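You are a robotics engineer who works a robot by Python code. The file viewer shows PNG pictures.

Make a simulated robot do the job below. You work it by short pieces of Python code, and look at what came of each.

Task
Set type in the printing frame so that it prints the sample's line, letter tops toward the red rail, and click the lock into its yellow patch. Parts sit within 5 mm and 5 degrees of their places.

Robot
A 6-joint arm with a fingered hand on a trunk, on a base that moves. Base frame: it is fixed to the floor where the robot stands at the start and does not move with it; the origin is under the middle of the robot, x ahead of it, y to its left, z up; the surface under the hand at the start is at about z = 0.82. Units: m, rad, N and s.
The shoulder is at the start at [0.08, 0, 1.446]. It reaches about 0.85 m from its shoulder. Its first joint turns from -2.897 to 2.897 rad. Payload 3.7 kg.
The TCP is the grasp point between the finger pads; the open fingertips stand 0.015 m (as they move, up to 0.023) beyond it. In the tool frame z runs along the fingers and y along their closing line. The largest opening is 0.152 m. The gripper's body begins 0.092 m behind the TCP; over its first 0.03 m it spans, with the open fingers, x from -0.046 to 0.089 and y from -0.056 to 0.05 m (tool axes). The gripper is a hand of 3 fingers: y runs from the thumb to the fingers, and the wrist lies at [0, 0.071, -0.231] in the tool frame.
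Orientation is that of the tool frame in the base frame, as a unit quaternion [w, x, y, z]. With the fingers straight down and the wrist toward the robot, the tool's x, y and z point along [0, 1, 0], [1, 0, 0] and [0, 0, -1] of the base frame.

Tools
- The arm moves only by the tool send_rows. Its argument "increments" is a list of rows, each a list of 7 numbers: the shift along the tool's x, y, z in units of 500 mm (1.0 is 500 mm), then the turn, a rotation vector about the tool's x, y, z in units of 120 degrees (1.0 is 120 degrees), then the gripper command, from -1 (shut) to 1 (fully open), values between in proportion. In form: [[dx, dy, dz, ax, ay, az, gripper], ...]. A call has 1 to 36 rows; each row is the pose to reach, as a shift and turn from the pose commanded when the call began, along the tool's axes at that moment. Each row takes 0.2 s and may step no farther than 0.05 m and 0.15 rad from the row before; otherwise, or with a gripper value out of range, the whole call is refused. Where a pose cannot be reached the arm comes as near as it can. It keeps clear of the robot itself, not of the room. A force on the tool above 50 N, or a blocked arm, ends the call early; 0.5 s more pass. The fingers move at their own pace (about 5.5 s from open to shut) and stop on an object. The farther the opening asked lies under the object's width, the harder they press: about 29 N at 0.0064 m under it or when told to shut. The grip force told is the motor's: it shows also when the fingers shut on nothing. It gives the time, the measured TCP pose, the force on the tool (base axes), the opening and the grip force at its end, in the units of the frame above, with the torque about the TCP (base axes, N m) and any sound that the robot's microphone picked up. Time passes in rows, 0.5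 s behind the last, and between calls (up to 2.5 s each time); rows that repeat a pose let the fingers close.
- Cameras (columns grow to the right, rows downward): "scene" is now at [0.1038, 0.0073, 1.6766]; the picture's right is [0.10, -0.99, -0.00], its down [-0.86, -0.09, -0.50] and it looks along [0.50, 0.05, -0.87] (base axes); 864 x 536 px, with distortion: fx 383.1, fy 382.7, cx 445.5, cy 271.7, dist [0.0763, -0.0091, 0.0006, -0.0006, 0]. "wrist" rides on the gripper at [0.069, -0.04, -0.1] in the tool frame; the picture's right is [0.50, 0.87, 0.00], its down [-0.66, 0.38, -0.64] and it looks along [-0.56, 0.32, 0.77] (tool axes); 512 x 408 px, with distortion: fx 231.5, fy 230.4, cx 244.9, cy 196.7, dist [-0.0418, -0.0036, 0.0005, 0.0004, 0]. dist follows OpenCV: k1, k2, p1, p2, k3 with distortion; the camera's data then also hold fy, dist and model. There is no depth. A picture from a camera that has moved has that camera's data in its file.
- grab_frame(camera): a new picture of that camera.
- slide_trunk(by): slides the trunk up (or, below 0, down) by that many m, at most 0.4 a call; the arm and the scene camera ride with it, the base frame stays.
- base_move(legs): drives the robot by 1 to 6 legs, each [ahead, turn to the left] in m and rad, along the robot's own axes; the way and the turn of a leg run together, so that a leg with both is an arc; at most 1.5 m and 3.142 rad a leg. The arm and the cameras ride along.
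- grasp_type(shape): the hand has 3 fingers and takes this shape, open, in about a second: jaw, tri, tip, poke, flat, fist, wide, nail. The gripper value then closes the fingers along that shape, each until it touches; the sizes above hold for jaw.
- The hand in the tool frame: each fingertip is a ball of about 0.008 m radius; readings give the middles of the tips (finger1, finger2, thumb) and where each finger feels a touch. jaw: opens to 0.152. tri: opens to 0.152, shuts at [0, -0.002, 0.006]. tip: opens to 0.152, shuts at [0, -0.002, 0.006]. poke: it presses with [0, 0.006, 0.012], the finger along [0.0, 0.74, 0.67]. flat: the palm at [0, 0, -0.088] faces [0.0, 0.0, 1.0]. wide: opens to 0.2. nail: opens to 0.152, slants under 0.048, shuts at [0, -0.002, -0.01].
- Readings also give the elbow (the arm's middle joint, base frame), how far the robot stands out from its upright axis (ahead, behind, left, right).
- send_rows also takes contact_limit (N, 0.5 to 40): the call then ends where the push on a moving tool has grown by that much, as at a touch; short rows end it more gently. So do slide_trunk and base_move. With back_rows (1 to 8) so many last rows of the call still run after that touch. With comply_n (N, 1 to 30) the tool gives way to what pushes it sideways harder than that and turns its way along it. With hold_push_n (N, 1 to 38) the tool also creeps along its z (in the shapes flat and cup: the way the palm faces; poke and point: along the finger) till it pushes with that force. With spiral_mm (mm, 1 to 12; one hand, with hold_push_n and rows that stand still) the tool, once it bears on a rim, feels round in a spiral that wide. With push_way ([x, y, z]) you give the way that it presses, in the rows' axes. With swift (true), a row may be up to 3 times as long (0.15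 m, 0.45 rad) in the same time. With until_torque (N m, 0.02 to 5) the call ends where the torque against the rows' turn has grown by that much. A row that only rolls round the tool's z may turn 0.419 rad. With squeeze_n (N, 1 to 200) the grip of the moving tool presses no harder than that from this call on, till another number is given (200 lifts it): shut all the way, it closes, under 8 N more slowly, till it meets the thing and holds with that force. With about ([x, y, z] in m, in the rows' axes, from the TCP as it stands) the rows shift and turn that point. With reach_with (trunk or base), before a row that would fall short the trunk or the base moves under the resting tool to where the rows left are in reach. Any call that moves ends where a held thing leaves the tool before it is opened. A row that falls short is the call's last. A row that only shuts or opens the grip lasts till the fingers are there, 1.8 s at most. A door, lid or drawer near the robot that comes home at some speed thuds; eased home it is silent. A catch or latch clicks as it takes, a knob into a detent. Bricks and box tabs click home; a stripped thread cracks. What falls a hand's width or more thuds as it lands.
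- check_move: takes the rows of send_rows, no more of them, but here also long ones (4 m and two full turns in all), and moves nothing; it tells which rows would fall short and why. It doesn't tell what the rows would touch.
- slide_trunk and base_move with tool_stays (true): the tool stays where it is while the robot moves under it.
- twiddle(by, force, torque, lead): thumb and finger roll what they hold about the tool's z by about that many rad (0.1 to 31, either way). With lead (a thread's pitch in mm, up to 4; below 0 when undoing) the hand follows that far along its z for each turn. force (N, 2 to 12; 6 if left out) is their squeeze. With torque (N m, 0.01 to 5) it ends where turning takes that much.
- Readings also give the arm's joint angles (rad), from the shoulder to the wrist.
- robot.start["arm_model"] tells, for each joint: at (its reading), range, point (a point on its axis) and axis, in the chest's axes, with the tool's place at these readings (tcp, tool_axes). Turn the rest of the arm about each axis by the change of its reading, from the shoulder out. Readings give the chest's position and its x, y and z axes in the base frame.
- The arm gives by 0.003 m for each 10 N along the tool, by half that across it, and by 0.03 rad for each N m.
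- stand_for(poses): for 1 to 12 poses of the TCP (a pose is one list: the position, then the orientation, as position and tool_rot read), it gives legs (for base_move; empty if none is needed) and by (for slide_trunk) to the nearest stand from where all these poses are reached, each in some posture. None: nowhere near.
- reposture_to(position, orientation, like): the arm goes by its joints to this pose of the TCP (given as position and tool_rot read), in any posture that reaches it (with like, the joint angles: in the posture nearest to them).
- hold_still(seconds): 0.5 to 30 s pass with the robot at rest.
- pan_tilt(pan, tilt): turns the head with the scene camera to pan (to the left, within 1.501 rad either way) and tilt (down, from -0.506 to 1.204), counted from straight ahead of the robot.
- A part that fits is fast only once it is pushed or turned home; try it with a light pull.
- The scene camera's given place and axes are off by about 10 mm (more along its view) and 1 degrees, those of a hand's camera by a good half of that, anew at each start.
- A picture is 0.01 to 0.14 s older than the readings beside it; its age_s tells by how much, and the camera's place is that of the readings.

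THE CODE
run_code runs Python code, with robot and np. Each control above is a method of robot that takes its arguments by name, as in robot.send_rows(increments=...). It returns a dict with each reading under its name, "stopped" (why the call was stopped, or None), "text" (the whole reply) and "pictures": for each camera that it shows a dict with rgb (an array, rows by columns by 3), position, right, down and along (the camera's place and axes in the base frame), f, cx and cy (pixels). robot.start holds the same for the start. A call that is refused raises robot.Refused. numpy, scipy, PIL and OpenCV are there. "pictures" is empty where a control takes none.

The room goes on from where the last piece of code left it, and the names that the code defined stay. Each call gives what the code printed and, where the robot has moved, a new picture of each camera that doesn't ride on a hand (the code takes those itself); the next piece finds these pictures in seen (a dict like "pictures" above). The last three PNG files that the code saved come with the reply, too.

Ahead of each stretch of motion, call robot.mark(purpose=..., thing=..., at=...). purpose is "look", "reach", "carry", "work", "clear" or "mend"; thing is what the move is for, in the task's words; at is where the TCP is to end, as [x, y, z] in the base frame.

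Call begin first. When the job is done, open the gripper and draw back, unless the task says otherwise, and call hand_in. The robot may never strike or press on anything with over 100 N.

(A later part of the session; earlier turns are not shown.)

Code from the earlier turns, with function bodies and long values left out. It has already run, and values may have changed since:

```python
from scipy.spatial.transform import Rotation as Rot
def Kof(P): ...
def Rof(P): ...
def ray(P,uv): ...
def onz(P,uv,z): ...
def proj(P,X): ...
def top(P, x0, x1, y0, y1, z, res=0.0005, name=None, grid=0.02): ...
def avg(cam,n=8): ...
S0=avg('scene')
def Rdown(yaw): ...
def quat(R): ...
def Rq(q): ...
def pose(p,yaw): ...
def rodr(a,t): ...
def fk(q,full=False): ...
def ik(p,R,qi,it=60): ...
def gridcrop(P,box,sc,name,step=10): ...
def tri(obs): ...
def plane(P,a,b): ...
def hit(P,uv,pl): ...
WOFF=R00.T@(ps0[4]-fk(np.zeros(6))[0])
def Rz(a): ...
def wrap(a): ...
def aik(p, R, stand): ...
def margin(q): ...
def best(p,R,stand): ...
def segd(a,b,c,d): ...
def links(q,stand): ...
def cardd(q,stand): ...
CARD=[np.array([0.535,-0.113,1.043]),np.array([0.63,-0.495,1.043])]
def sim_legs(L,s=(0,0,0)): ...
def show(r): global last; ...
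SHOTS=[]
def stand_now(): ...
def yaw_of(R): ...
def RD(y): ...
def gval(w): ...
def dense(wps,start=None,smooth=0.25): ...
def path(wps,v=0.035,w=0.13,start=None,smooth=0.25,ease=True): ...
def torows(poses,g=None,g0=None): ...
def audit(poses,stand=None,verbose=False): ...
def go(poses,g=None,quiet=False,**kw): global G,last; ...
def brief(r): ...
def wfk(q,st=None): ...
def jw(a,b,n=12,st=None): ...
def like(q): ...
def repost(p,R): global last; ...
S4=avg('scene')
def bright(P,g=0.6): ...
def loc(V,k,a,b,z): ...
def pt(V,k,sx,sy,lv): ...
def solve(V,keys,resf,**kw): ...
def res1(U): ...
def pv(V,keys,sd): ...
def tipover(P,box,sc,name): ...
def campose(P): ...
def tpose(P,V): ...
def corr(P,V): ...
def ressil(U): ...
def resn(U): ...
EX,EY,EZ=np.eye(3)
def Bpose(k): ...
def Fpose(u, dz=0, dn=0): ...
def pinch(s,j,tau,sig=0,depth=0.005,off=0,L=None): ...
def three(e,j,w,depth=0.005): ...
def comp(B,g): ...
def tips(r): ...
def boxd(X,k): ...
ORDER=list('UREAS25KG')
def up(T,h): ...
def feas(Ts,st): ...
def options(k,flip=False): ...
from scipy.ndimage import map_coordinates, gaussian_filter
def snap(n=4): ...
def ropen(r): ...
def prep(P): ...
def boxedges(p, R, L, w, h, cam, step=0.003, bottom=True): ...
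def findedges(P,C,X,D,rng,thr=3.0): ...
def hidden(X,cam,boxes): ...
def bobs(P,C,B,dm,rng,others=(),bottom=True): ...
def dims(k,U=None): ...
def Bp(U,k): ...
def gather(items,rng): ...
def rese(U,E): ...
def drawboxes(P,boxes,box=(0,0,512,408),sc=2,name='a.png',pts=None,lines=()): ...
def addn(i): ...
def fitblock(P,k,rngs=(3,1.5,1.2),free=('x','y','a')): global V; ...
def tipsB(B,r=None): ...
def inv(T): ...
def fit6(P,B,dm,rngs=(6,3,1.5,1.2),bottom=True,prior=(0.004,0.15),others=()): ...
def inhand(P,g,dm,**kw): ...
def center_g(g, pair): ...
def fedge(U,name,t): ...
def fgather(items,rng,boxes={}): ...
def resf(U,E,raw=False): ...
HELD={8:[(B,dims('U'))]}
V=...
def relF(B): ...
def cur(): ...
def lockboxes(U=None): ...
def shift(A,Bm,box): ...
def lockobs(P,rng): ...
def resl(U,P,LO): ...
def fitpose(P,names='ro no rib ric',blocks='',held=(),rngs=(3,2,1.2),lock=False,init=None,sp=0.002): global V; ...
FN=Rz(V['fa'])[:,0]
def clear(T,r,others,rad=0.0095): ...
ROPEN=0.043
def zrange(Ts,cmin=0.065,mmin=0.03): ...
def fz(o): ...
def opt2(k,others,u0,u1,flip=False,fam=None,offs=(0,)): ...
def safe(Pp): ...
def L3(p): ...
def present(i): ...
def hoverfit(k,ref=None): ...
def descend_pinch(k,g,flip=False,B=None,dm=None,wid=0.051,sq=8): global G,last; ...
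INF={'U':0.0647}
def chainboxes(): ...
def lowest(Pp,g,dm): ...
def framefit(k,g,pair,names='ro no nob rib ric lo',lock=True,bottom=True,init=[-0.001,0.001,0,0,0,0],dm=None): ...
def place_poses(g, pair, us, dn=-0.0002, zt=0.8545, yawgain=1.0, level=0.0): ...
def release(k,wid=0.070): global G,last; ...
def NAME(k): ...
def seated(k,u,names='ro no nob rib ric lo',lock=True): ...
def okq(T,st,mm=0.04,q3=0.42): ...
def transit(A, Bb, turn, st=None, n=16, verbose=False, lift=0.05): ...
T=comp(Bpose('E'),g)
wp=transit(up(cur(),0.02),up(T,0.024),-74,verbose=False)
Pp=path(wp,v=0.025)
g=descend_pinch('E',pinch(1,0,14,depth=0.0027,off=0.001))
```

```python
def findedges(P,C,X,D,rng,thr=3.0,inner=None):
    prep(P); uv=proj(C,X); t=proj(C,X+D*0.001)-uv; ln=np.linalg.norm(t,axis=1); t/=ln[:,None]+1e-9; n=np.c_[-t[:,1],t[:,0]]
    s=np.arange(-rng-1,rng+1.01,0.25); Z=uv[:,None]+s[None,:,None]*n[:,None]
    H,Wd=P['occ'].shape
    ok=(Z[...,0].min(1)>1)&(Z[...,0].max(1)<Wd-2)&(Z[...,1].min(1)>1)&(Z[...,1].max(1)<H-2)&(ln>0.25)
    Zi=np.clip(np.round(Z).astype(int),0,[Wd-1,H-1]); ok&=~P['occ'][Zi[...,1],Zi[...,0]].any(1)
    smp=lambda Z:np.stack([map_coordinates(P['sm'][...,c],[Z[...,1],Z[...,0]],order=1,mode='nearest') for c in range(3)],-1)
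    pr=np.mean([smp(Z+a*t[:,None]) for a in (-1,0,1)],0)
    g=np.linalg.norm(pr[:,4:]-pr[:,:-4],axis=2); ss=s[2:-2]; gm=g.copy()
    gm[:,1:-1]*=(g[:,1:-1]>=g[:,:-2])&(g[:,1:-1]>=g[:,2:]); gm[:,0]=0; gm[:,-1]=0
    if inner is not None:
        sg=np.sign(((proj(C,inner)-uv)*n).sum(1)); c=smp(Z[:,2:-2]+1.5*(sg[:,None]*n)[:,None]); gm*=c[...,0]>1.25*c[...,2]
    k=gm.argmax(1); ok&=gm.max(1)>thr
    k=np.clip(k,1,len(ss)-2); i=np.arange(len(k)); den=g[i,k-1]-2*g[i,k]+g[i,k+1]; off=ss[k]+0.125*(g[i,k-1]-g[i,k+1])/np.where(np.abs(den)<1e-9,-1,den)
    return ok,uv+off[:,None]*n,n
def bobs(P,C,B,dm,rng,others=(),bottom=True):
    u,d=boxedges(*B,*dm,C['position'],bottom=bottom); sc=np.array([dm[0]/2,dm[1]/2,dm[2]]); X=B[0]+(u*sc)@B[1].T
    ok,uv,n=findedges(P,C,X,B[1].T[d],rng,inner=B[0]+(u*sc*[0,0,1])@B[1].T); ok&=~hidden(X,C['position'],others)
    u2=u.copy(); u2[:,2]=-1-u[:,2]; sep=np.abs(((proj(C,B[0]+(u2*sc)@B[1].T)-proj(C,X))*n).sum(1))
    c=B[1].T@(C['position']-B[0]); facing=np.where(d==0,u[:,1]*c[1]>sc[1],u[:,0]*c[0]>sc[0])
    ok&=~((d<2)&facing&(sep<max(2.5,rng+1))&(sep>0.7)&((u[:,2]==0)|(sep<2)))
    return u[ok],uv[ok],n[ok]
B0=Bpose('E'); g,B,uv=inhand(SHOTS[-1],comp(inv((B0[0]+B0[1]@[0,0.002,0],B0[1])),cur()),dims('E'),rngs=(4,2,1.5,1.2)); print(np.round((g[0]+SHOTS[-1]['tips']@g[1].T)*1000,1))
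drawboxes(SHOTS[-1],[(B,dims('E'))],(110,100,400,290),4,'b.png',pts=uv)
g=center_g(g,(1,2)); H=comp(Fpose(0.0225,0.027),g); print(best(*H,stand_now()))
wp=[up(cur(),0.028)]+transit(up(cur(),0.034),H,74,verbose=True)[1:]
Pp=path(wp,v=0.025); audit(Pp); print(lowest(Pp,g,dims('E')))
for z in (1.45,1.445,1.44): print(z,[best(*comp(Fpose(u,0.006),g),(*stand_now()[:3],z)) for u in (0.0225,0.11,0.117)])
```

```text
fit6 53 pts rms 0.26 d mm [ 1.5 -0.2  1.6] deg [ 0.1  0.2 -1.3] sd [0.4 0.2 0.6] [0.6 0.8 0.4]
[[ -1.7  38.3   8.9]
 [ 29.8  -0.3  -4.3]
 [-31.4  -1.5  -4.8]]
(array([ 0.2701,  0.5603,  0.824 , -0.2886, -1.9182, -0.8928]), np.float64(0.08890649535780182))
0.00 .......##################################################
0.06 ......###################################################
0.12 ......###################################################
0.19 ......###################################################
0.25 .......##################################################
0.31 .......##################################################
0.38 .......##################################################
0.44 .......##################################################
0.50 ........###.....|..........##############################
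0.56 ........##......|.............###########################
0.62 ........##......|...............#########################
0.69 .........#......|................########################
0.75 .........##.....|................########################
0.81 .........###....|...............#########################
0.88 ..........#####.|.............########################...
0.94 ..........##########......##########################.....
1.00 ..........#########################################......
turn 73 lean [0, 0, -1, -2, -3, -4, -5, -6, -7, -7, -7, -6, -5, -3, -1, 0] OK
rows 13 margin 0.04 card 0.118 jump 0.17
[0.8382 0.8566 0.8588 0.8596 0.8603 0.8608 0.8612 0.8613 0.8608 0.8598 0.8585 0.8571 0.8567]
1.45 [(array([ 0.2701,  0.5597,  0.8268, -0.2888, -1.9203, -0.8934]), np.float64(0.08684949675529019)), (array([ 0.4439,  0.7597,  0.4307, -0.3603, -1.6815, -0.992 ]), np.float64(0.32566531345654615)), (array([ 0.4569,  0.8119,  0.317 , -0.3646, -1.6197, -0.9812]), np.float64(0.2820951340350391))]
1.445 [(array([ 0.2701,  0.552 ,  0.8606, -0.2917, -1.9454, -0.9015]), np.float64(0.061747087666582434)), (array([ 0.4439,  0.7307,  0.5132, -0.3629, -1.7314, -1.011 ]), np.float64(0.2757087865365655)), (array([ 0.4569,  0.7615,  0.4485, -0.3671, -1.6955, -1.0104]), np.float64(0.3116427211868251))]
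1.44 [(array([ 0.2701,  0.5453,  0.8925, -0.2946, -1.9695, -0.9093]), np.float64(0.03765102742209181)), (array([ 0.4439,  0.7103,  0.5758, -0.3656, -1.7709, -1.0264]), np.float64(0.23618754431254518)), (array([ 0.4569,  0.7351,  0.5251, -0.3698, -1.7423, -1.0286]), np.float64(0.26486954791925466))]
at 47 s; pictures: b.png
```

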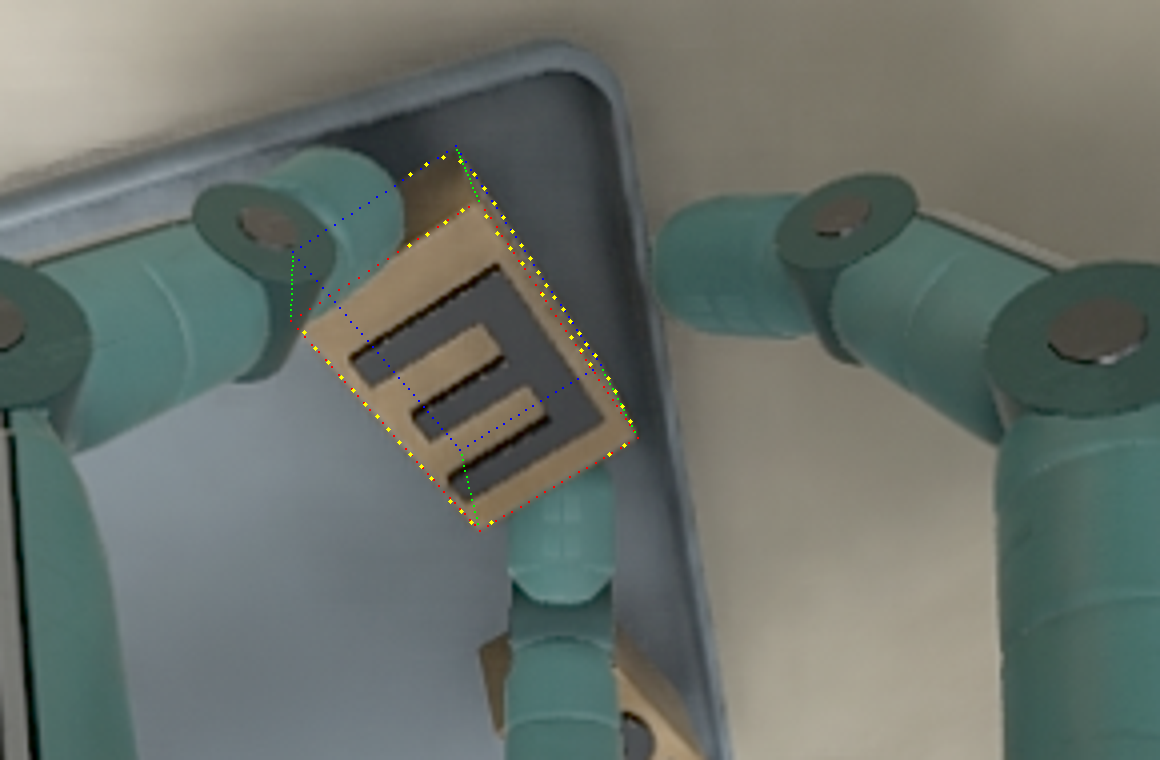

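```python
for a,b in [((620,143),(666,233)),((628,127),(675,219)),((607,120),(651,208)),((262,141),(283,180))]: print(tri([(S0,a),(S4,b)]))
WIN=tri([(S0,(628,127)),(S4,(675,219))])[0]
def walld(Pp): return min((WIN-(p+R@WOFF))@FN for p,R in Pp)
print('wrist to window',walld(Pp))
if walld(Pp)>0.075:
    safe(Pp); robot.mark(purpose='carry',thing='type E',at=L3(comp(Fpose(0.117,0.006),g)[0]))
    go(Pp); g,W=framefit('E',g,(1,2))
```

```text
(array([ 0.9386, -0.3637,  0.9666]), [array([ 1.5, -0. ]), array([-1.7, -0.3])])
(array([ 0.9416, -0.3622,  1.0133]), [array([ 0.5, -0. ]), array([-0.6, -0.1])])
(array([ 0.9461, -0.3072,  1.0267]), [array([0.4, 0. ]), array([-0.5, -0.1])])
(array([0.7947, 0.5176, 1.0174]), [array([1.1, 0.7]), array([-1.1, -0.7])])
wrist to window 0.12724799738129353
stopped: None | yaw 40.4 | t: 50.5 | position: [0.6639, -0.0753, 0.8845] | ft_force: [0.5, 0.2, -0.9] | torque: [-0.02, -0.04, -0.02] | gripper_width: 0.052 | finger_force: 5.2 | fingertips: [[0.0215, 0.0132, 0.0033], [-0.0309, 0.018, 0.006], [-0.0002, -0.035, 0.0064]] | touch: [-, [-0.0281, 0.0132, 0.0061], [-0.0028, -0.0296, 0.006]] | joint angles: [0.272, 0.552, 0.0, 0.84, -0.291, -1.92, -0.902] | joints allow a turn about the tool's z of: [0.698, -2.094] | chest position: [0.1898, -0.0617, 1.4714]
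  err mm [-0.7 -2.8 -1.2] deg [ 0.11 -0.12  0.28]
shot 20 cam-read mm [ 0.6  1.5 -1.3]
pose fix 48 0 149 pts rms 0.27 [-1.4  1.1  0.8  0.2 -0.2 -0.7]
fit6 58 pts rms 0.37 d mm [ 1.2 -0.6 -1.1] deg [1.4 0.1 0.2] sd [0.4 0.2 0.7] [0.6 1.  0.4]
[[ -1.7  40.8   8.8]
 [ 29.4   0.   -3.2]
 [-31.8  -0.9  -3.8]]
in frame: n -1.1 u 24.4 dz 25.5 rot [ 1.5 -0.1  0.5]
at 51 s; pictures: scene, a.png
```

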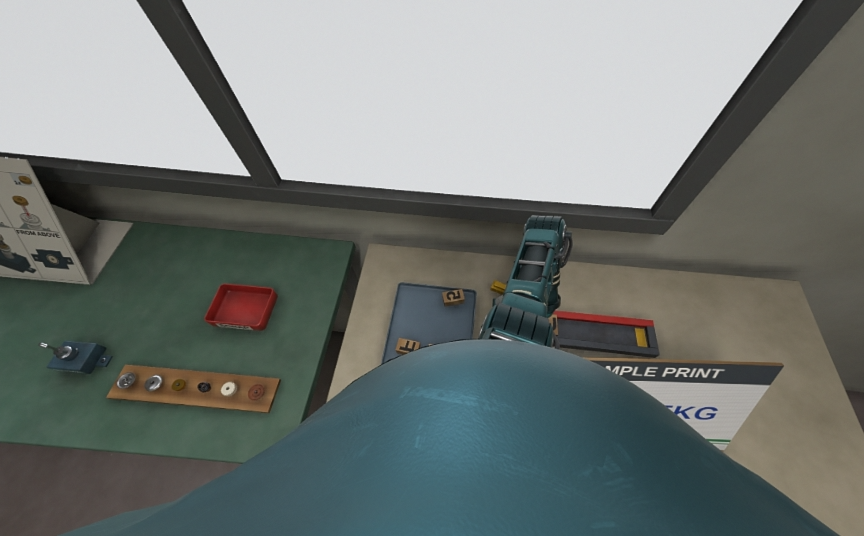

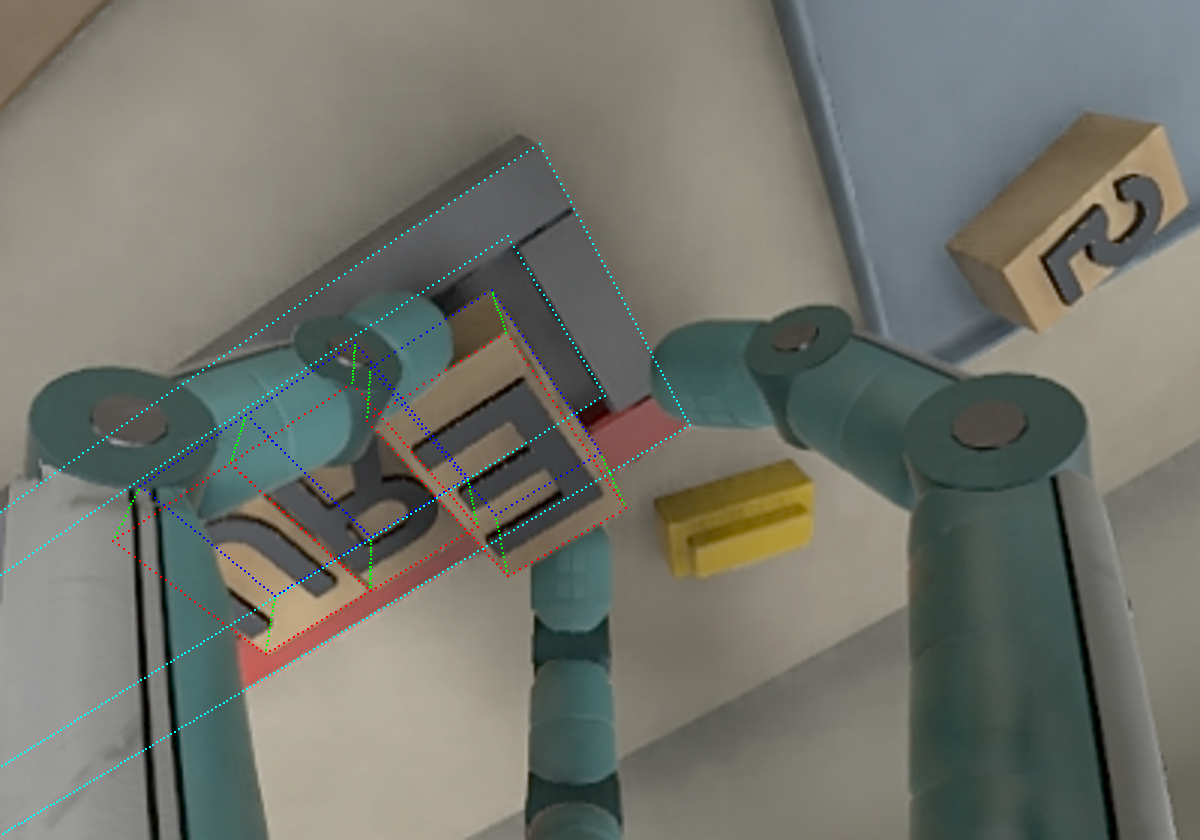

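```python
import time
t0=time.time()
ITEMS=[(2,'5'),(3,'5ERFASK'),(4,'U5ERFASK'),(6,'U5ERFASK'),(7,'5ERFASK'),(8,'5'),(9,'5'),(10,'5'),(13,'5ERFAG'),(14,'5EFAG'),(15,'5'),(18,'E5FG'),(19,'5FG'),(20,'5')]
FIT=[(0,'ro no Ro'),(1,'ro no rib ric lo lib lic Ric'),(2,'ro no rib ric lo')]+[(i,'ro no nob rib ric lo') for i in (8,9,10,11,12,15,16,17,20)]
for i in (9,10,11,12,15,16,17,20):
    t,R=tpose(SHOTS[i],V); u=-comp(inv(Fpose(0)),(t,R))[0][1]+0.018; HELD[i]=[((Fpose(u+0.03*(i>12))[0]*[1,1,0]+[0,0,t[2]-0.002],Rz(V['fa'])),(0.052,0.04+0.07*(i>12),0.03))]
Vold=dict(V)
TOUCH=[(12,[-0.0055,-0.0454,0.0148]),(17,[-0.0047,-0.0511,0.0149])]
def rest(U): return np.array([((lambda T:T[0]+T[1]@np.array(x))(tpose(SHOTS[i],U))[2]-U['fz'])/0.0007 for i,x in TOUCH])
def resn(U): return np.array([U[k]/(0.0008 if int(k[-1])<3 else 0.002) for k in U if k[0]=='n' and '_' in k])
E=gather(ITEMS,1.3); EF=fgather(FIT,1.3,HELD); LOs={i:lockobs(SHOTS[i],1.3) for i in (1,2,3,8,9,10,15,18,20)}
keys=[k for k in V if k[0] not in '2Xe' and not k.startswith('n5_')]
for wt in (0,1):
    U_,s,sd=solve(V,keys,lambda U:np.r_[res1(U)*0.7,ressil(U)*0.5,resn(U),rese(U,E),resf(U,EF),np.concatenate([resl(U,SHOTS[i],LO) for i,LO in LOs.items()]),wt*rest(U)],max_nfev=6)
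    print('cost',s.cost,rest(U_)*0.7,time.time()-t0); pv(U_,[k for k in keys if k[0] in 'czLfipr'],sd)
    print({i:np.round([U_['n%d_%d'%(i,j)]*1000 for j in range(3)],1).tolist() for i in range(21) if i!=5})
```

```text
cost 224.79979073969614 [1.8787 1.3764] 16.448132038116455
c0 0.2±0.3; c1 -3.1±0.3; c2 -4.7±1.0; c3 -0.4±0.1; c4 -0.3±0.1; c5 0.2±0.1; zt 819.9±1.0; zb 824.1±1.0; zT 847.2±1.0; L 49.6±0.1; rb 8.8±0.4; fx 690.4±0.4; fy -221.3±0.5; fa 9.7±0.1; fL 347.8±0.9; fW 83.4±0.2; fz 841.2±1.0; fb 830.7±1.1; iL 316.5±1.1; iW 51.3±0.4; pW 44.8±0.8; p0 -135.1±0.7; p1 -155.7±0.8; fzc 839.7±1.1
{0: [0.5, -0.1, 0.2], 1: [0.4, 0.7, -0.2], 2: [-0.1, 0.3, -0.4], 3: [-0.9, -0.5, 0.2], 4: [0.2, -0.1, 0.4], 6: [-0.4, -0.5, -0.0], 7: [0.7, 0.5, -0.1], 8: [-0.5, 0.9, -0.5], 9: [-1.4, 0.7, 0.5], 10: [0.1, 0.4, 0.2], 11: [0.4, -0.1, -0.0], 12: [-0.1, -0.4, 0.4], 13: [0.5, -0.5, -0.8], 14: [0.4, -0.6, 1.0], 15: [0.1, -0.1, 0.0], 16: [-0.0, -0.3, -0.6], 17: [-0.2, -0.7, -1.1], 18: [0.0, 0.5, 0.3], 19: [0.9, -0.3, 0.4], 20: [-0.7, 0.1, 0.3]}
cost 225.92362873551033 [0.5098 0.1029] 33.51993203163147
c0 0.3±0.3; c1 -3.1±0.3; c2 -5.8±0.6; c3 -0.4±0.1; c4 -0.3±0.1; c5 0.2±0.1; zt 821.1±0.6; zb 825.2±0.6; zT 848.4±0.6; L 49.6±0.1; rb 8.5±0.3; fx 690.3±0.4; fy -221.2±0.5; fa 9.7±0.1; fL 347.6±0.8; fW 83.3±0.2; fz 842.5±0.5; fb 831.9±0.7; iL 316.3±1.0; iW 51.3±0.4; pW 44.8±0.8; p0 -135.0±0.7; p1 -155.6±0.8; fzc 840.9±0.7
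{0: [0.5, -0.1, 0.1], 1: [0.4, 0.7, -0.2], 2: [-0.0, 0.2, -0.4], 3: [-0.8, -0.5, 0.2], 4: [0.2, -0.0, 0.4], 6: [-0.4, -0.5, -0.0], 7: [0.7, 0.6, -0.1], 8: [-0.5, 0.8, -0.5], 9: [-1.4, 0.6, 0.5], 10: [0.1, 0.4, 0.2], 11: [0.4, -0.1, -0.0], 12: [-0.0, -0.4, 0.3], 13: [0.4, -0.7, -0.8], 14: [0.2, -0.7, 1.1], 15: [0.1, 0.1, 0.0], 16: [-0.0, -0.1, -0.6], 17: [-0.2, -0.5, -1.1], 18: [0.1, 0.4, 0.3], 19: [1.0, -0.3, 0.4], 20: [-0.7, 0.2, 0.3]}
at 51 s; pictures: none, as the robot has not moved
```

```python
V=U_; HB=V['zT']-V['zb']; FN=Rz(V['fa'])[:,0]; FU=-Rz(V['fa'])[:,1]
def chainboxes(): return [(Fpose(u,0.0),dims(k)) for k,u in INF.items()]
for i in (9,10,11,16,20):
    P=SHOTS[i]; t,R=tpose(P,V); X=t+P['tips'][1:]@R.T; print(i,'tips mid n,u',np.round((X.mean(0)-Fpose(0)[0])@np.c_[FN,FU]*1000,1),'z',X[:,2],P['last']['ft_force'])
g,B,uv=inhand(SHOTS[-1],g,dims('E'),rngs=(3,2,1.5,1.2)); print(np.round((g[0]+SHOTS[-1]['tips']@g[1].T)*1000,1)); relF(B)
drawboxes(SHOTS[-1],[(B,dims('E'))],(110,100,400,290),4,'b.png',pts=uv)
B_,uv=fit6(SHOTS[17],Fpose(0.061),dims('R'),rngs=(3,1.5,1.2),bottom=False,prior=(0.002,0.02)); relF(B_)
print({k:round(V[k+'w']*1000,1) for k in ORDER},sum(V[k+'w'] for k in ORDER),V['lw'])
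```

```text
9 tips mid n,u [ 0.  27.2] z [0.8569 0.8556] [-1.3, -0.9, -0.3]
10 tips mid n,u [-0.4 28.8] z [0.8522 0.853 ] [-1.7, -1.0, 2.8]
11 tips mid n,u [ 0.3 65.8] z [0.8535 0.8528] [-0.9, 1.3, 2.5]
16 tips mid n,u [-0.6 62. ] z [0.8541 0.8538] [-2.7, 0.9, -0.3]
20 tips mid n,u [-1.1 25.2] z [0.8748 0.8741] [0.5, 0.2, -0.9]
fit6 56 pts rms 0.35 d mm [-0.9  0.6  1.6] deg [-0.  -0.4  0. ] sd [0.4 0.2 0.7] [0.6 1.  0.4]
[[ -0.8  40.2   7.2]
 [ 30.3  -0.6  -5. ]
 [-31.   -1.5  -5.2]]
in frame: n -0.9 u 24.3 dz 24.5 rot [ 1.4 -0.5  0.4]
fit6 39 pts rms 0.28 d mm [-0.  -0.7  1.1] deg [-0.  -0.3  0.6] sd [0.5 0.4 1. ] [1.  0.8 0.5]
in frame: n -0.0 u 61.7 dz 1.1 rot [-0.  -0.3  0.6]
{'U': 34.8, 'R': 33.5, 'E': 30.7, 'A': 38.8, 'S': 17.3, '2': 28.0, '5': 28.6, 'K': 35.6, 'G': 37.9} 0.28529943864984697 0.023567905306828417
at 51 s; pictures: b.png
```

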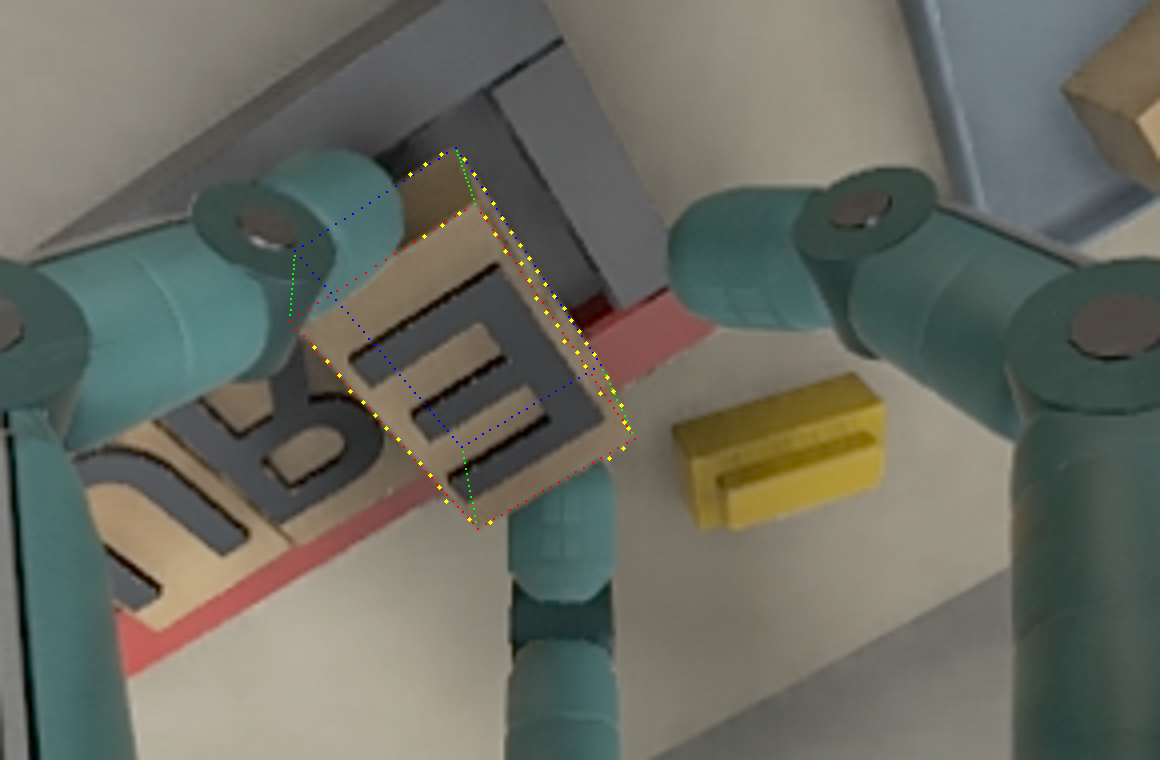

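```python
last=robot.slide_trunk(by=-0.0197,contact_limit=5); brief(last)
g,W=framefit('E',g,(1,2),bottom=False,init=[0]*6)
g=center_g(g,(1,2))
wp=place_poses(g,(1,2),[(0.030,0),(0.115,0)],dn=-0.0011,zt=0.8548,yawgain=0.5,level=0.7)
Pp=path(wp,v=0.005,smooth=0.05); audit(Pp); print(best(*Pp[-1],stand_now()),Pp[0][0]-cur()[0], np.degrees(Rot.from_matrix(Rz(V['fa']).T@Pp[-1][1]@cur()[1].T@Rz(V['fa'])).as_rotvec()))
```

```text
stopped: None | yaw 40.2 | t: 52.6 | position: [0.6638, -0.0768, 0.8648] | ft_force: [-1.0, -0.4, -0.5] | torque: [-0.03, 0.02, 0.0] | gripper_width: 0.0532 | finger_force: 7.8 | fingertips: [[0.0231, 0.0144, 0.0046], [-0.0309, 0.018, 0.006], [-0.0002, -0.035, 0.0064]] | touch: [-, [-0.0276, 0.0135, 0.0059], [-0.003, -0.0303, 0.0061]] | joint angles: [0.272, 0.555, 0.0, 0.833, -0.291, -1.915, -0.897] | chest position: [0.1903, -0.0634, 1.4524]
shot 21 cam-read mm [ 0.9  2.5 -0.3]
pose fix 44 0 141 pts rms 0.25 [-0.5  1.9  0.2  0.9 -0.1  1.7]
fit6 35 pts rms 0.33 d mm [0.2 0.3 1.2] deg [-0.3 -3.1  1.2] sd [0.8 0.3 1.2] [2.2 1.3 0.6]
[[  0.3  42.1   5.5]
 [ 29.6  -1.4  -7.8]
 [-31.5  -1.1  -4.7]]
in frame: n -0.5 u 23.9 dz 5.9 rot [ 0.9 -3.6  1.4]
15 far [ 0.6763 -0.1484  0.865 ]
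16 far [ 0.6771 -0.1531  0.865 ]
17 far [ 0.6779 -0.1578  0.865 ]
18 far [ 0.6787 -0.1626  0.865 ]
19 far [ 0.6791 -0.1647  0.865 ]
rows 20 margin -9.00 card 0.102 jump 0.08
(None, -9) [ 0.0006 -0.0026 -0.    ] [-0.6313  2.5535 -0.6955]
at 53 s; pictures: scene, a.png
```

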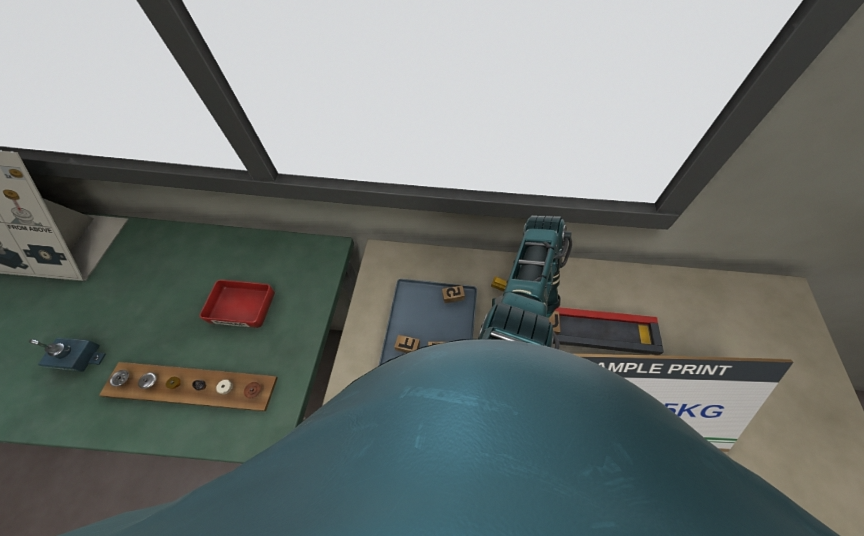

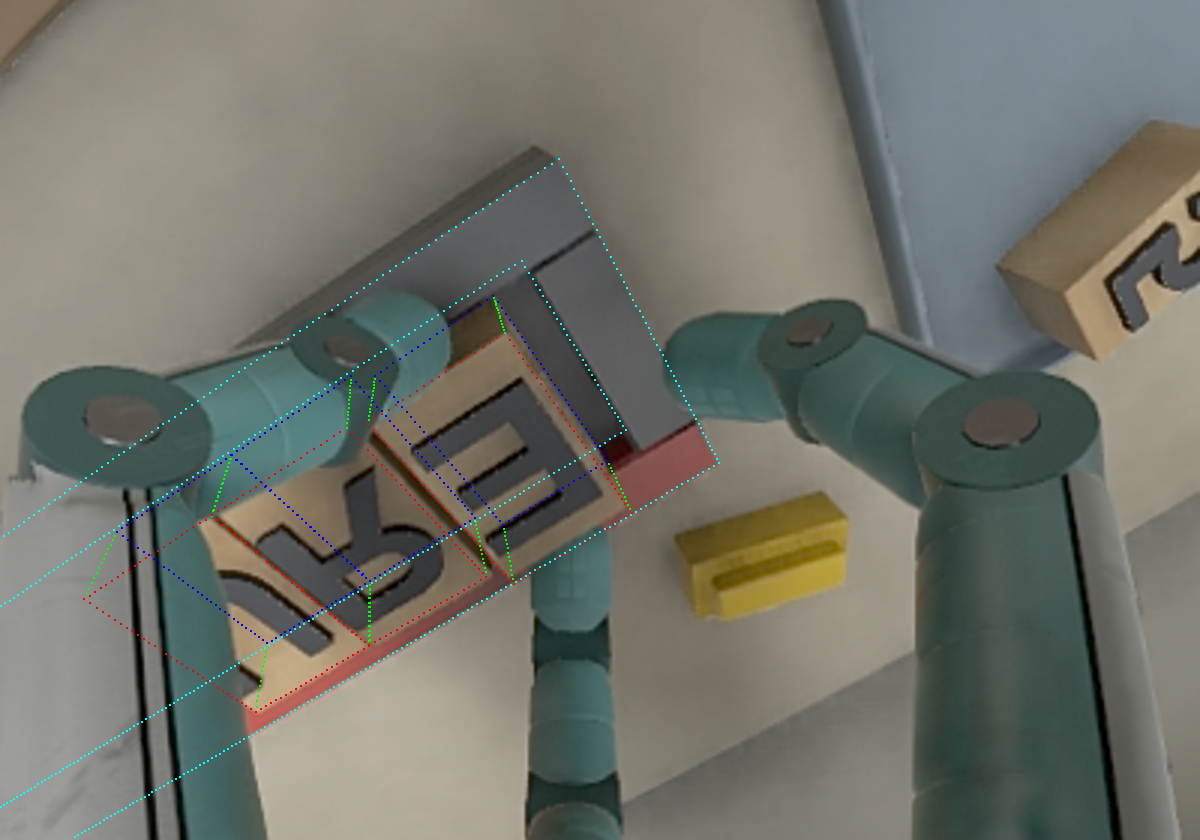

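```python
g,B,uv=inhand(SHOTS[20],pinch(1,0,14,depth=0.005),dims('E'),rngs=(4,2,1.5,1.2)); g=center_g(g,(1,2))
def slide_pose(du,pair,roll=0,dn=0,dz=0,yaw=0):
    p,R=cur(); t=np.array(last['fingertips'])[list(pair)].mean(0); m=p+R@t; R2=Rz(np.radians(yaw))@rodr(FN,np.radians(roll))@R
    return m+FU*du+FN*dn+EZ*dz-R2@t,R2
def tipmid(pair):
    p,R=cur(); X=p+np.array(last['fingertips'])[list(pair)]@R.T; v=(X.mean(0)-Fpose(0)[0])@np.c_[FN,FU]; print('tips mid n,u',np.round(v*1000,1),'z',X[:,2]); return v[0],v[1],X[:,2].mean()
n_,u_,z_=tipmid((1,2)); ub=-relF(comp(cur(),inv(g)))[1]
Pp=path([slide_pose(0.114-ub,(1,2),roll=-2.5,dn=-0.0013-n_,dz=0.8547-z_)],v=0.005); audit(Pp); q,m=best(*Pp[-1],stand_now()); print(q)
if q is not None and q[2]>0.33:
    safe(Pp); go(Pp,contact_limit=7); INF.update(R=0.146,U=0.180); g2,W=framefit('E',g,(1,2),bottom=False,lock=False,init=[0]*6); tipmid((1,2))
```

```text
fit6 56 pts rms 0.35 d mm [0.7 1.5 0.2] deg [ 1.2 -0.1 -1.1] sd [0.4 0.2 0.7] [0.6 1.  0.4]
tips mid n,u [-1.1 25.1] z [0.8551 0.8543]
in frame: n -1.1 u 24.1 dz 4.8 rot [ 1.2 -0.5  0.2]
rows 19 margin 0.09 card 0.098 jump 0.03
[ 0.431   0.705   0.5374 -0.3922 -1.718  -0.9805]
stopped: None | yaw 40.6 | t: 56.9 | position: [0.6797, -0.1627, 0.8655] | ft_force: [-0.4, 0.7, -0.8] | torque: [-0.02, 0.02, -0.01] | gripper_width: 0.0512 | finger_force: 3.1 | fingertips: [[0.0238, 0.0138, 0.0052], [-0.0318, 0.018, 0.0052], [-0.0001, -0.0353, 0.0066]] | touch: [-, [-0.0281, 0.0125, 0.0059], [-0.0033, -0.03, 0.0066]] | joint angles: [0.433, 0.724, 0.0, 0.501, -0.389, -1.705, -0.981] | joints allow a turn about the tool's z of: [0.0, -1.92] | chest position: [0.1902, -0.0635, 1.4524]
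  err mm [1.5 0.4 1.2] deg [0.42 0.18 0.11]
shot 22 cam-read mm [ 0.1  0.8 -0.8]
pose fix 76 0 82 pts rms 0.22 [-1.4 -1.4 -0.8 -1.4  1.  -0.9]
fit6 38 pts rms 0.37 d mm [ 1.2 -0.2 -1.7] deg [ 0.6 -2.  -0. ] sd [0.8 0.3 1.2] [2.2 1.2 0.5]
[[ -2.1  43.1   7.1]
 [ 29.8  -1.4  -3.8]
 [-32.3  -1.4  -2.7]]
in frame: n -0.1 u 114.9 dz 3.4 rot [-0.3 -2.2  0.3]
tips mid n,u [ -1.2 116.3] z [0.8559 0.8545]
at 57 s; pictures: scene, a.png
```

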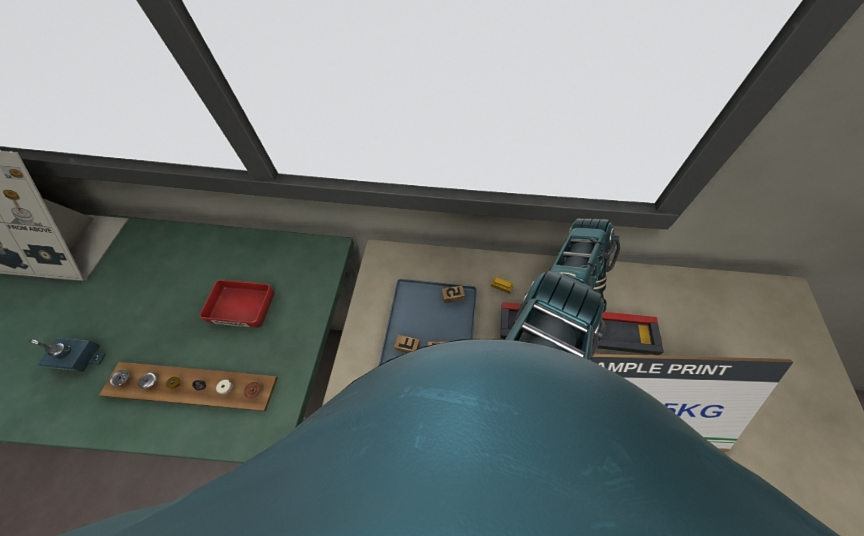

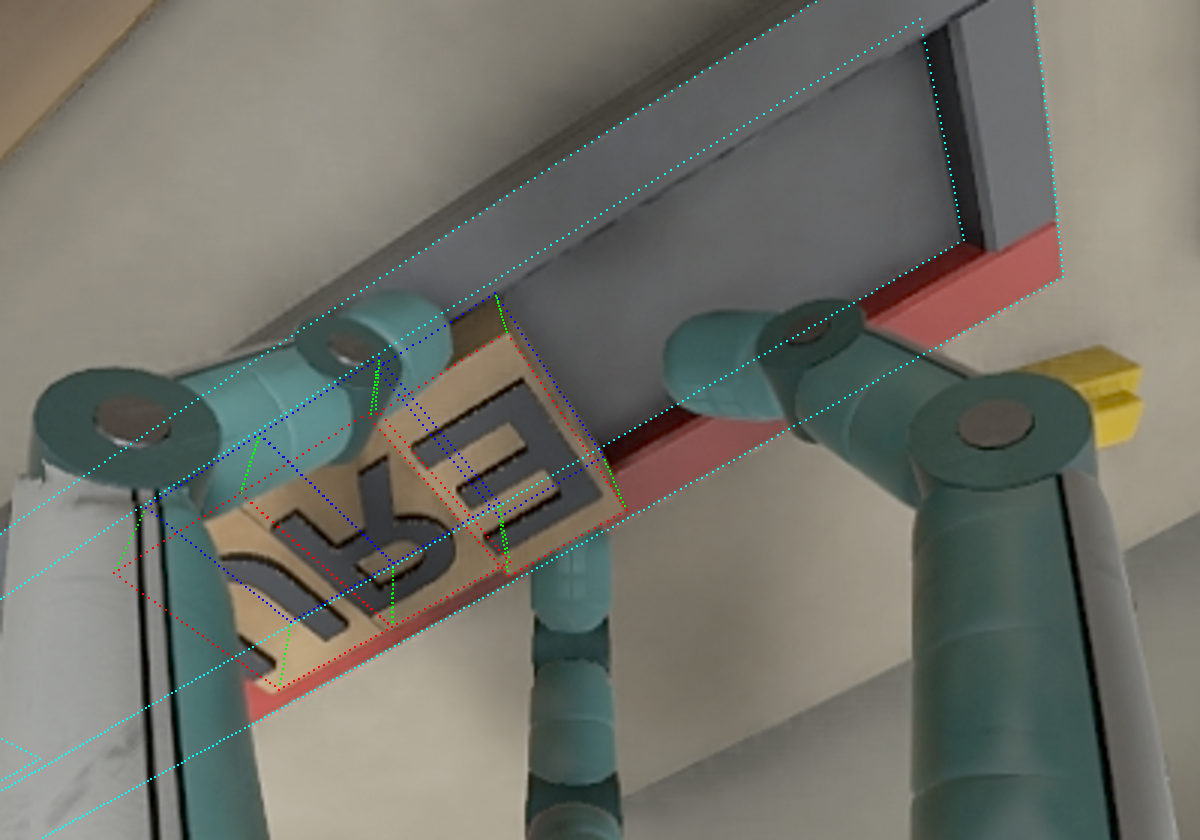

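```python
release('E',0.066); seated('E',0.115,lock=False); import shutil; shutil.copy('a.png','b.png')
INF['R']=INF['E']+0.0323; INF['U']=INF['R']+0.0343
g=pinch(-1,2,15,depth=0.0035,off=-0.001); T=comp(Bpose('S'),g); print(clear(T,ROPEN,'AKF'),best(*up(T,0.022),stand_now()))
wp=transit(up(cur(),0.02),up(T,0.022),64)
Pp=path(wp,v=0.025); m=audit(Pp); safe(Pp)
def tiplow(Pp,r=0.043): return np.array([(p+tips(r)@R.T)[:,2].min()-0.0105 for p,R in Pp])
print(tiplow(Pp))
def camcard(Pp):
    # distance of camera and palm from the card's plate
    b=np.array([0.43,-0.15,0.825]); X=np.array([b+(CARD[0]-b)*s+(CARD[1]-CARD[0])*t for s in np.linspace(0,1,25) for t in np.linspace(0,1,40)])
    return min(min(np.linalg.norm(X-(p+R@c),axis=1).min()-rr for c,rr in (([0.069,-0.043,-0.11],0.022),([0,0,-0.115],0.058),([0,0.025,-0.175],0.05),([0,0,-0.05],0.075))) for p,R in Pp)
print('hand to card',camcard(Pp))
if m[0]>0.02 and camcard(Pp)>0.02:
    robot.mark(purpose='reach',thing='space',at=L3(T[0])); go(Pp,gval(0.069)); W=hoverfit('S')
```

```text
stopped: None | yaw 40.6 | t: 58.2 | position: [0.6798, -0.1624, 0.8655] | ft_force: [0.6, 0.7, 0.0] | mean force: [0.13, 0.0, -0.12] | torque: [0.02, -0.03, 0.04] | gripper_width: 0.066 | finger_force: 0.2 | fingertips: [[0.0347, 0.0197, 0.0059], [-0.0364, 0.0206, 0.0063], [0.0, -0.0421, 0.0061]] | joint angles: [0.433, 0.724, 0.0, 0.503, -0.389, -1.705, -0.981] | joints allow a turn about the tool's z of: [0.0, -1.92] | chest position: [0.1903, -0.0634, 1.4524]
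shot 23 cam-read mm [ 0.1  0.8 -0.9]
pose fix 75 0 81 pts rms 0.22 [-1.4 -1.4 -0.8 -1.6  0.8 -0.5]
fit6 48 pts rms 0.36 d mm [-0.4 -0.1 -0.9] deg [ 0.  -0.9  0.3] sd [0.5 0.2 0.9] [1.2 0.8 0.5]
in frame: n -0.4 u 115.1 dz 0.1 rot [ 0.  -0.9  0.3]
{'U': 181.3, 'R': 147.1, 'E': np.float64(115.1)}
(np.float64(9.2), 'K') (array([-0.4119,  0.0022,  1.5898, -0.9349, -1.8711, -1.3799]), np.float64(0.13600260949139442))
turn 64 lean [0, 0, 0, 0, 0, 0, 0, 0, 0, 0, 0, 0, 0, 0, 0, 0] OK
rows 11 margin 0.07 card 0.090 jump 0.20
[0.8574 0.8632 0.8622 0.8612 0.8603 0.8594 0.8585 0.8576 0.8568 0.8559 0.8555]
hand to card 0.012723821686971781
at 58 s; pictures: scene, a.png, b.png
```

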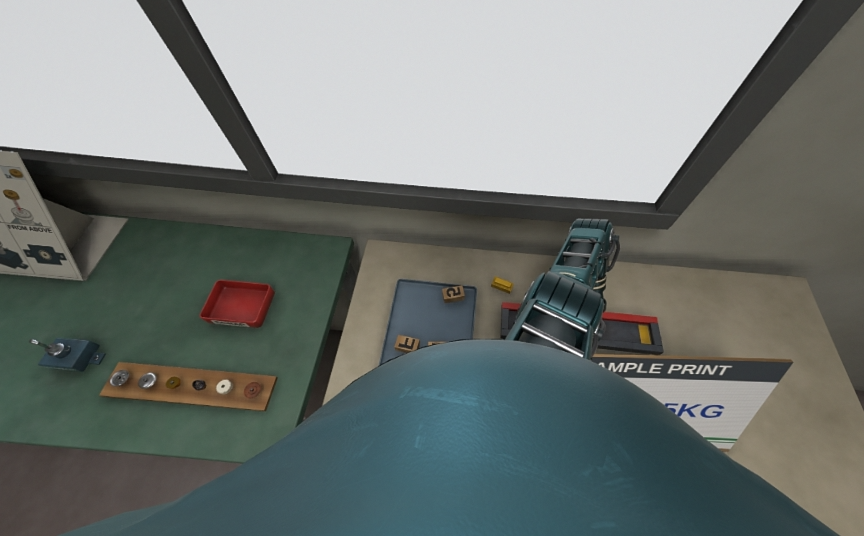

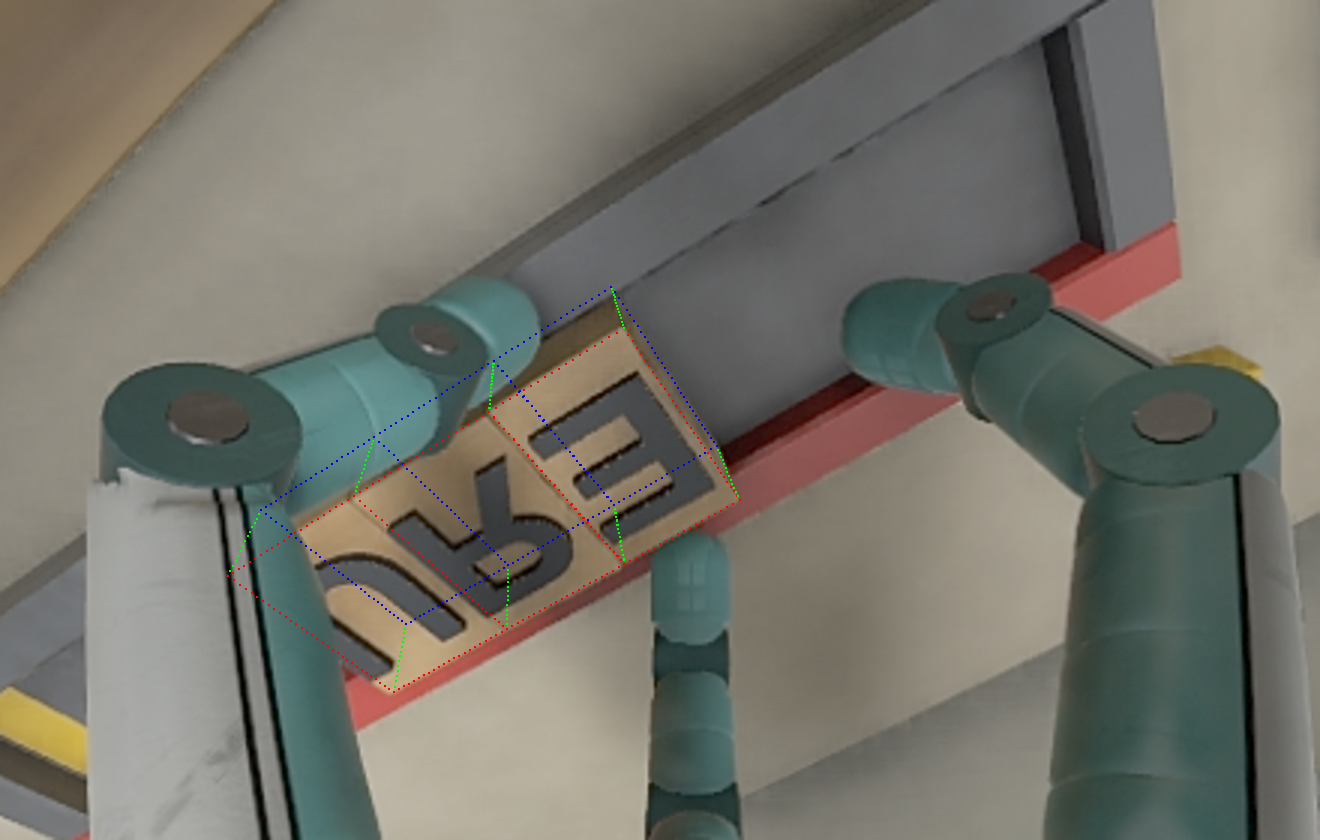

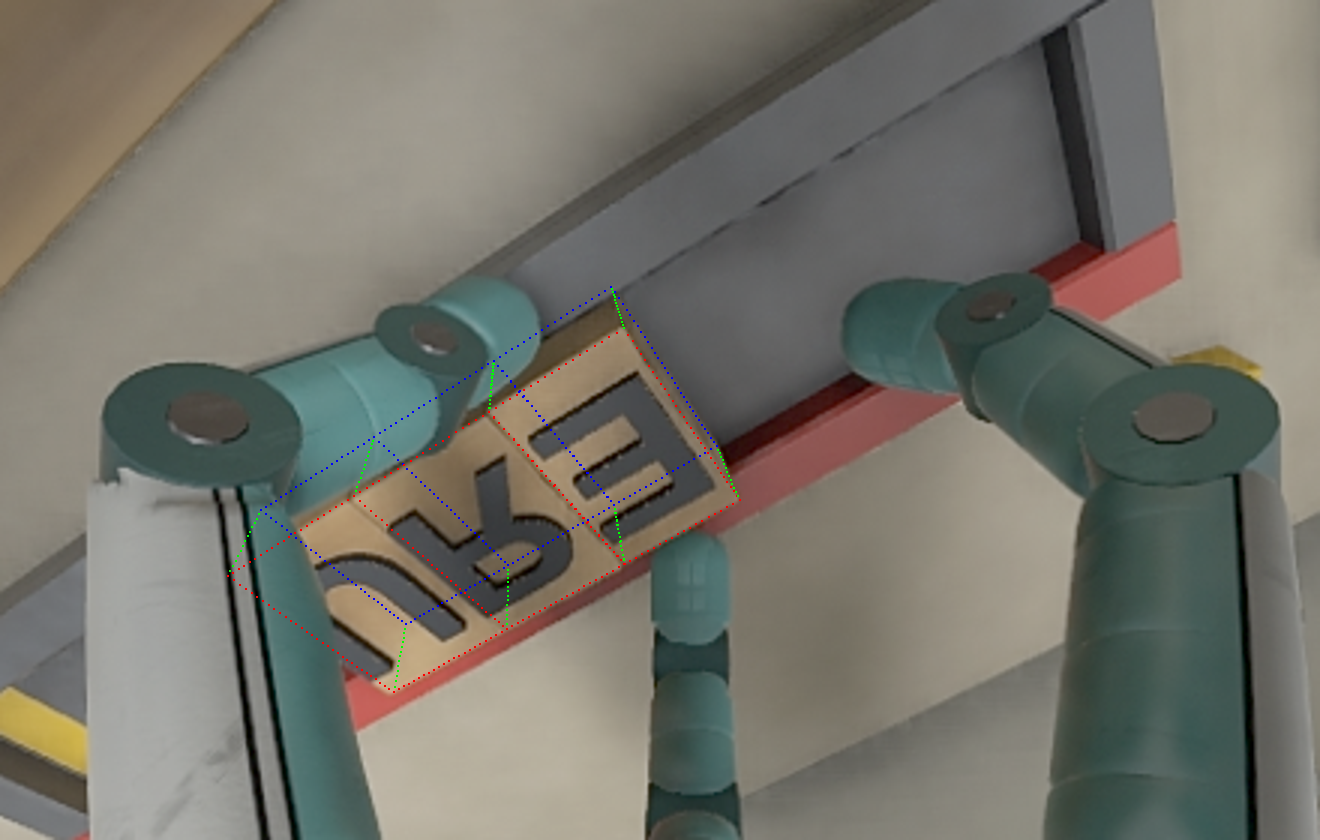

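```python
def transit(A,Bb,turn,st=None,n=16,verbose=False,lift=0.05,via=None,amin=-16,tw=lambda t:t):
    st=st or stand_now(); d=(yaw_of(Bb[1])-yaw_of(A[1])-turn+180)%360-180+turn
    rest=Rot.from_matrix(Rz(np.radians(-d))@Bb[1]@A[1].T).as_rotvec(); sh=np.array([st[0]+0.08*np.cos(st[2]),st[1]+0.08*np.sin(st[2]),0])
    c=(A[0]+Bb[0])/2 if via is None else np.array(via,float)
    def mk(t,a):
        p=(1-t)**2*A[0]+2*t*(1-t)*c+t*t*Bb[0]; w=tw(t); R=Rz(np.radians(d*w))@Rot.from_rotvec(rest*w).as_matrix()@A[1]
        h=p-sh; h[2]=0; h/=np.linalg.norm(h); return p+[0,0,lift*abs(np.sin(np.radians(a)))],rodr(np.cross(h,EZ),np.radians(a))@R
    ts=np.arange(n+1)/n; As=np.arange(amin,41,1.); ok=np.array([[okq(mk(t,a),st) for a in As] for t in ts])
    if verbose:
        for t,o in zip(ts,ok): print('%.2f'%t,''.join('#' if x else ('|' if a==0 else '.') for x,a in zip(o,As)))
    cost=np.where(As==0,0,1e9); bp=[]
    for i in range(1,n+1):
        M=cost[None,:]+3*(As[:,None]-As[None,:])**2; bp.append(M.argmin(1)); cost=M.min(1)+0.1*As**2+np.where(ok[i],0,1e5)
    j=int(np.where(As==0)[0][0]); tot=cost[j]; seq=[]
    for b in bp[::-1]: seq.append(As[j]); j=b[j]
    seq=seq[::-1]; print('turn %.0f lean'%d,[int(a) for a in seq],'OK' if tot<1e5 else 'BAD')
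    return [A]+[mk(t,a) for t,a in zip(ts[1:],seq)]
wp=transit(up(cur(),0.02),up(T,0.022),64,via=(0.665,-0.01,0.885))
Pp=path(wp,v=0.025); m=audit(Pp); safe(Pp); print(tiplow(Pp),'hand to card',camcard(Pp))
if m[0]>0.02 and camcard(Pp)>0.025:
    robot.mark(purpose='reach',thing='space',at=L3(T[0])); go(Pp,gval(0.069)); W=hoverfit('S')
```

```text
turn 64 lean [0, 0, 0, 0, 0, 0, 0, 0, 0, 0, 0, 0, 0, 0, 0, 0] OK
rows 12 margin 0.06 card 0.106 jump 0.13
[0.8568 0.8639 0.8636 0.8633 0.8627 0.862  0.8612 0.8602 0.859  0.8577 0.8562 0.8555] hand to card 0.04945586783767803
stopped: None | yaw 104.3 | t: 61.1 | position: [0.5459, -0.0024, 0.8759] | ft_force: [0.1, 0.6, -0.5] | torque: [0.01, -0.02, 0.01] | gripper_width: 0.0693 | finger_force: 0.0 | fingertips: [[0.0373, 0.022, 0.0056], [-0.0366, 0.0206, 0.006], [0.0, -0.0421, 0.0061]] | joint angles: [-0.415, 0.007, 0.0, 1.58, -0.941, -1.869, -1.375] | joints allow a turn about the tool's z of: [0.175, -1.571] | chest position: [0.1903, -0.0634, 1.4524]
  err mm [ 0.   0.5 -1.5] deg [-0.39 -0.14 -0.03]
shot 24 cam-read mm [ 1.9  2.2 -0.2]
pose fix 0 253 259 pts rms 0.27 [ 0.1  0.1  1.1  1.2 -4.9  0.7]
51 pts rms 0.32 Sx 539.9±0.3; Sy 13.3±0.1; Sa 14.7±0.4
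moved mm [-1.7 -0.3]
at 61 s; pictures: scene, a.png
```

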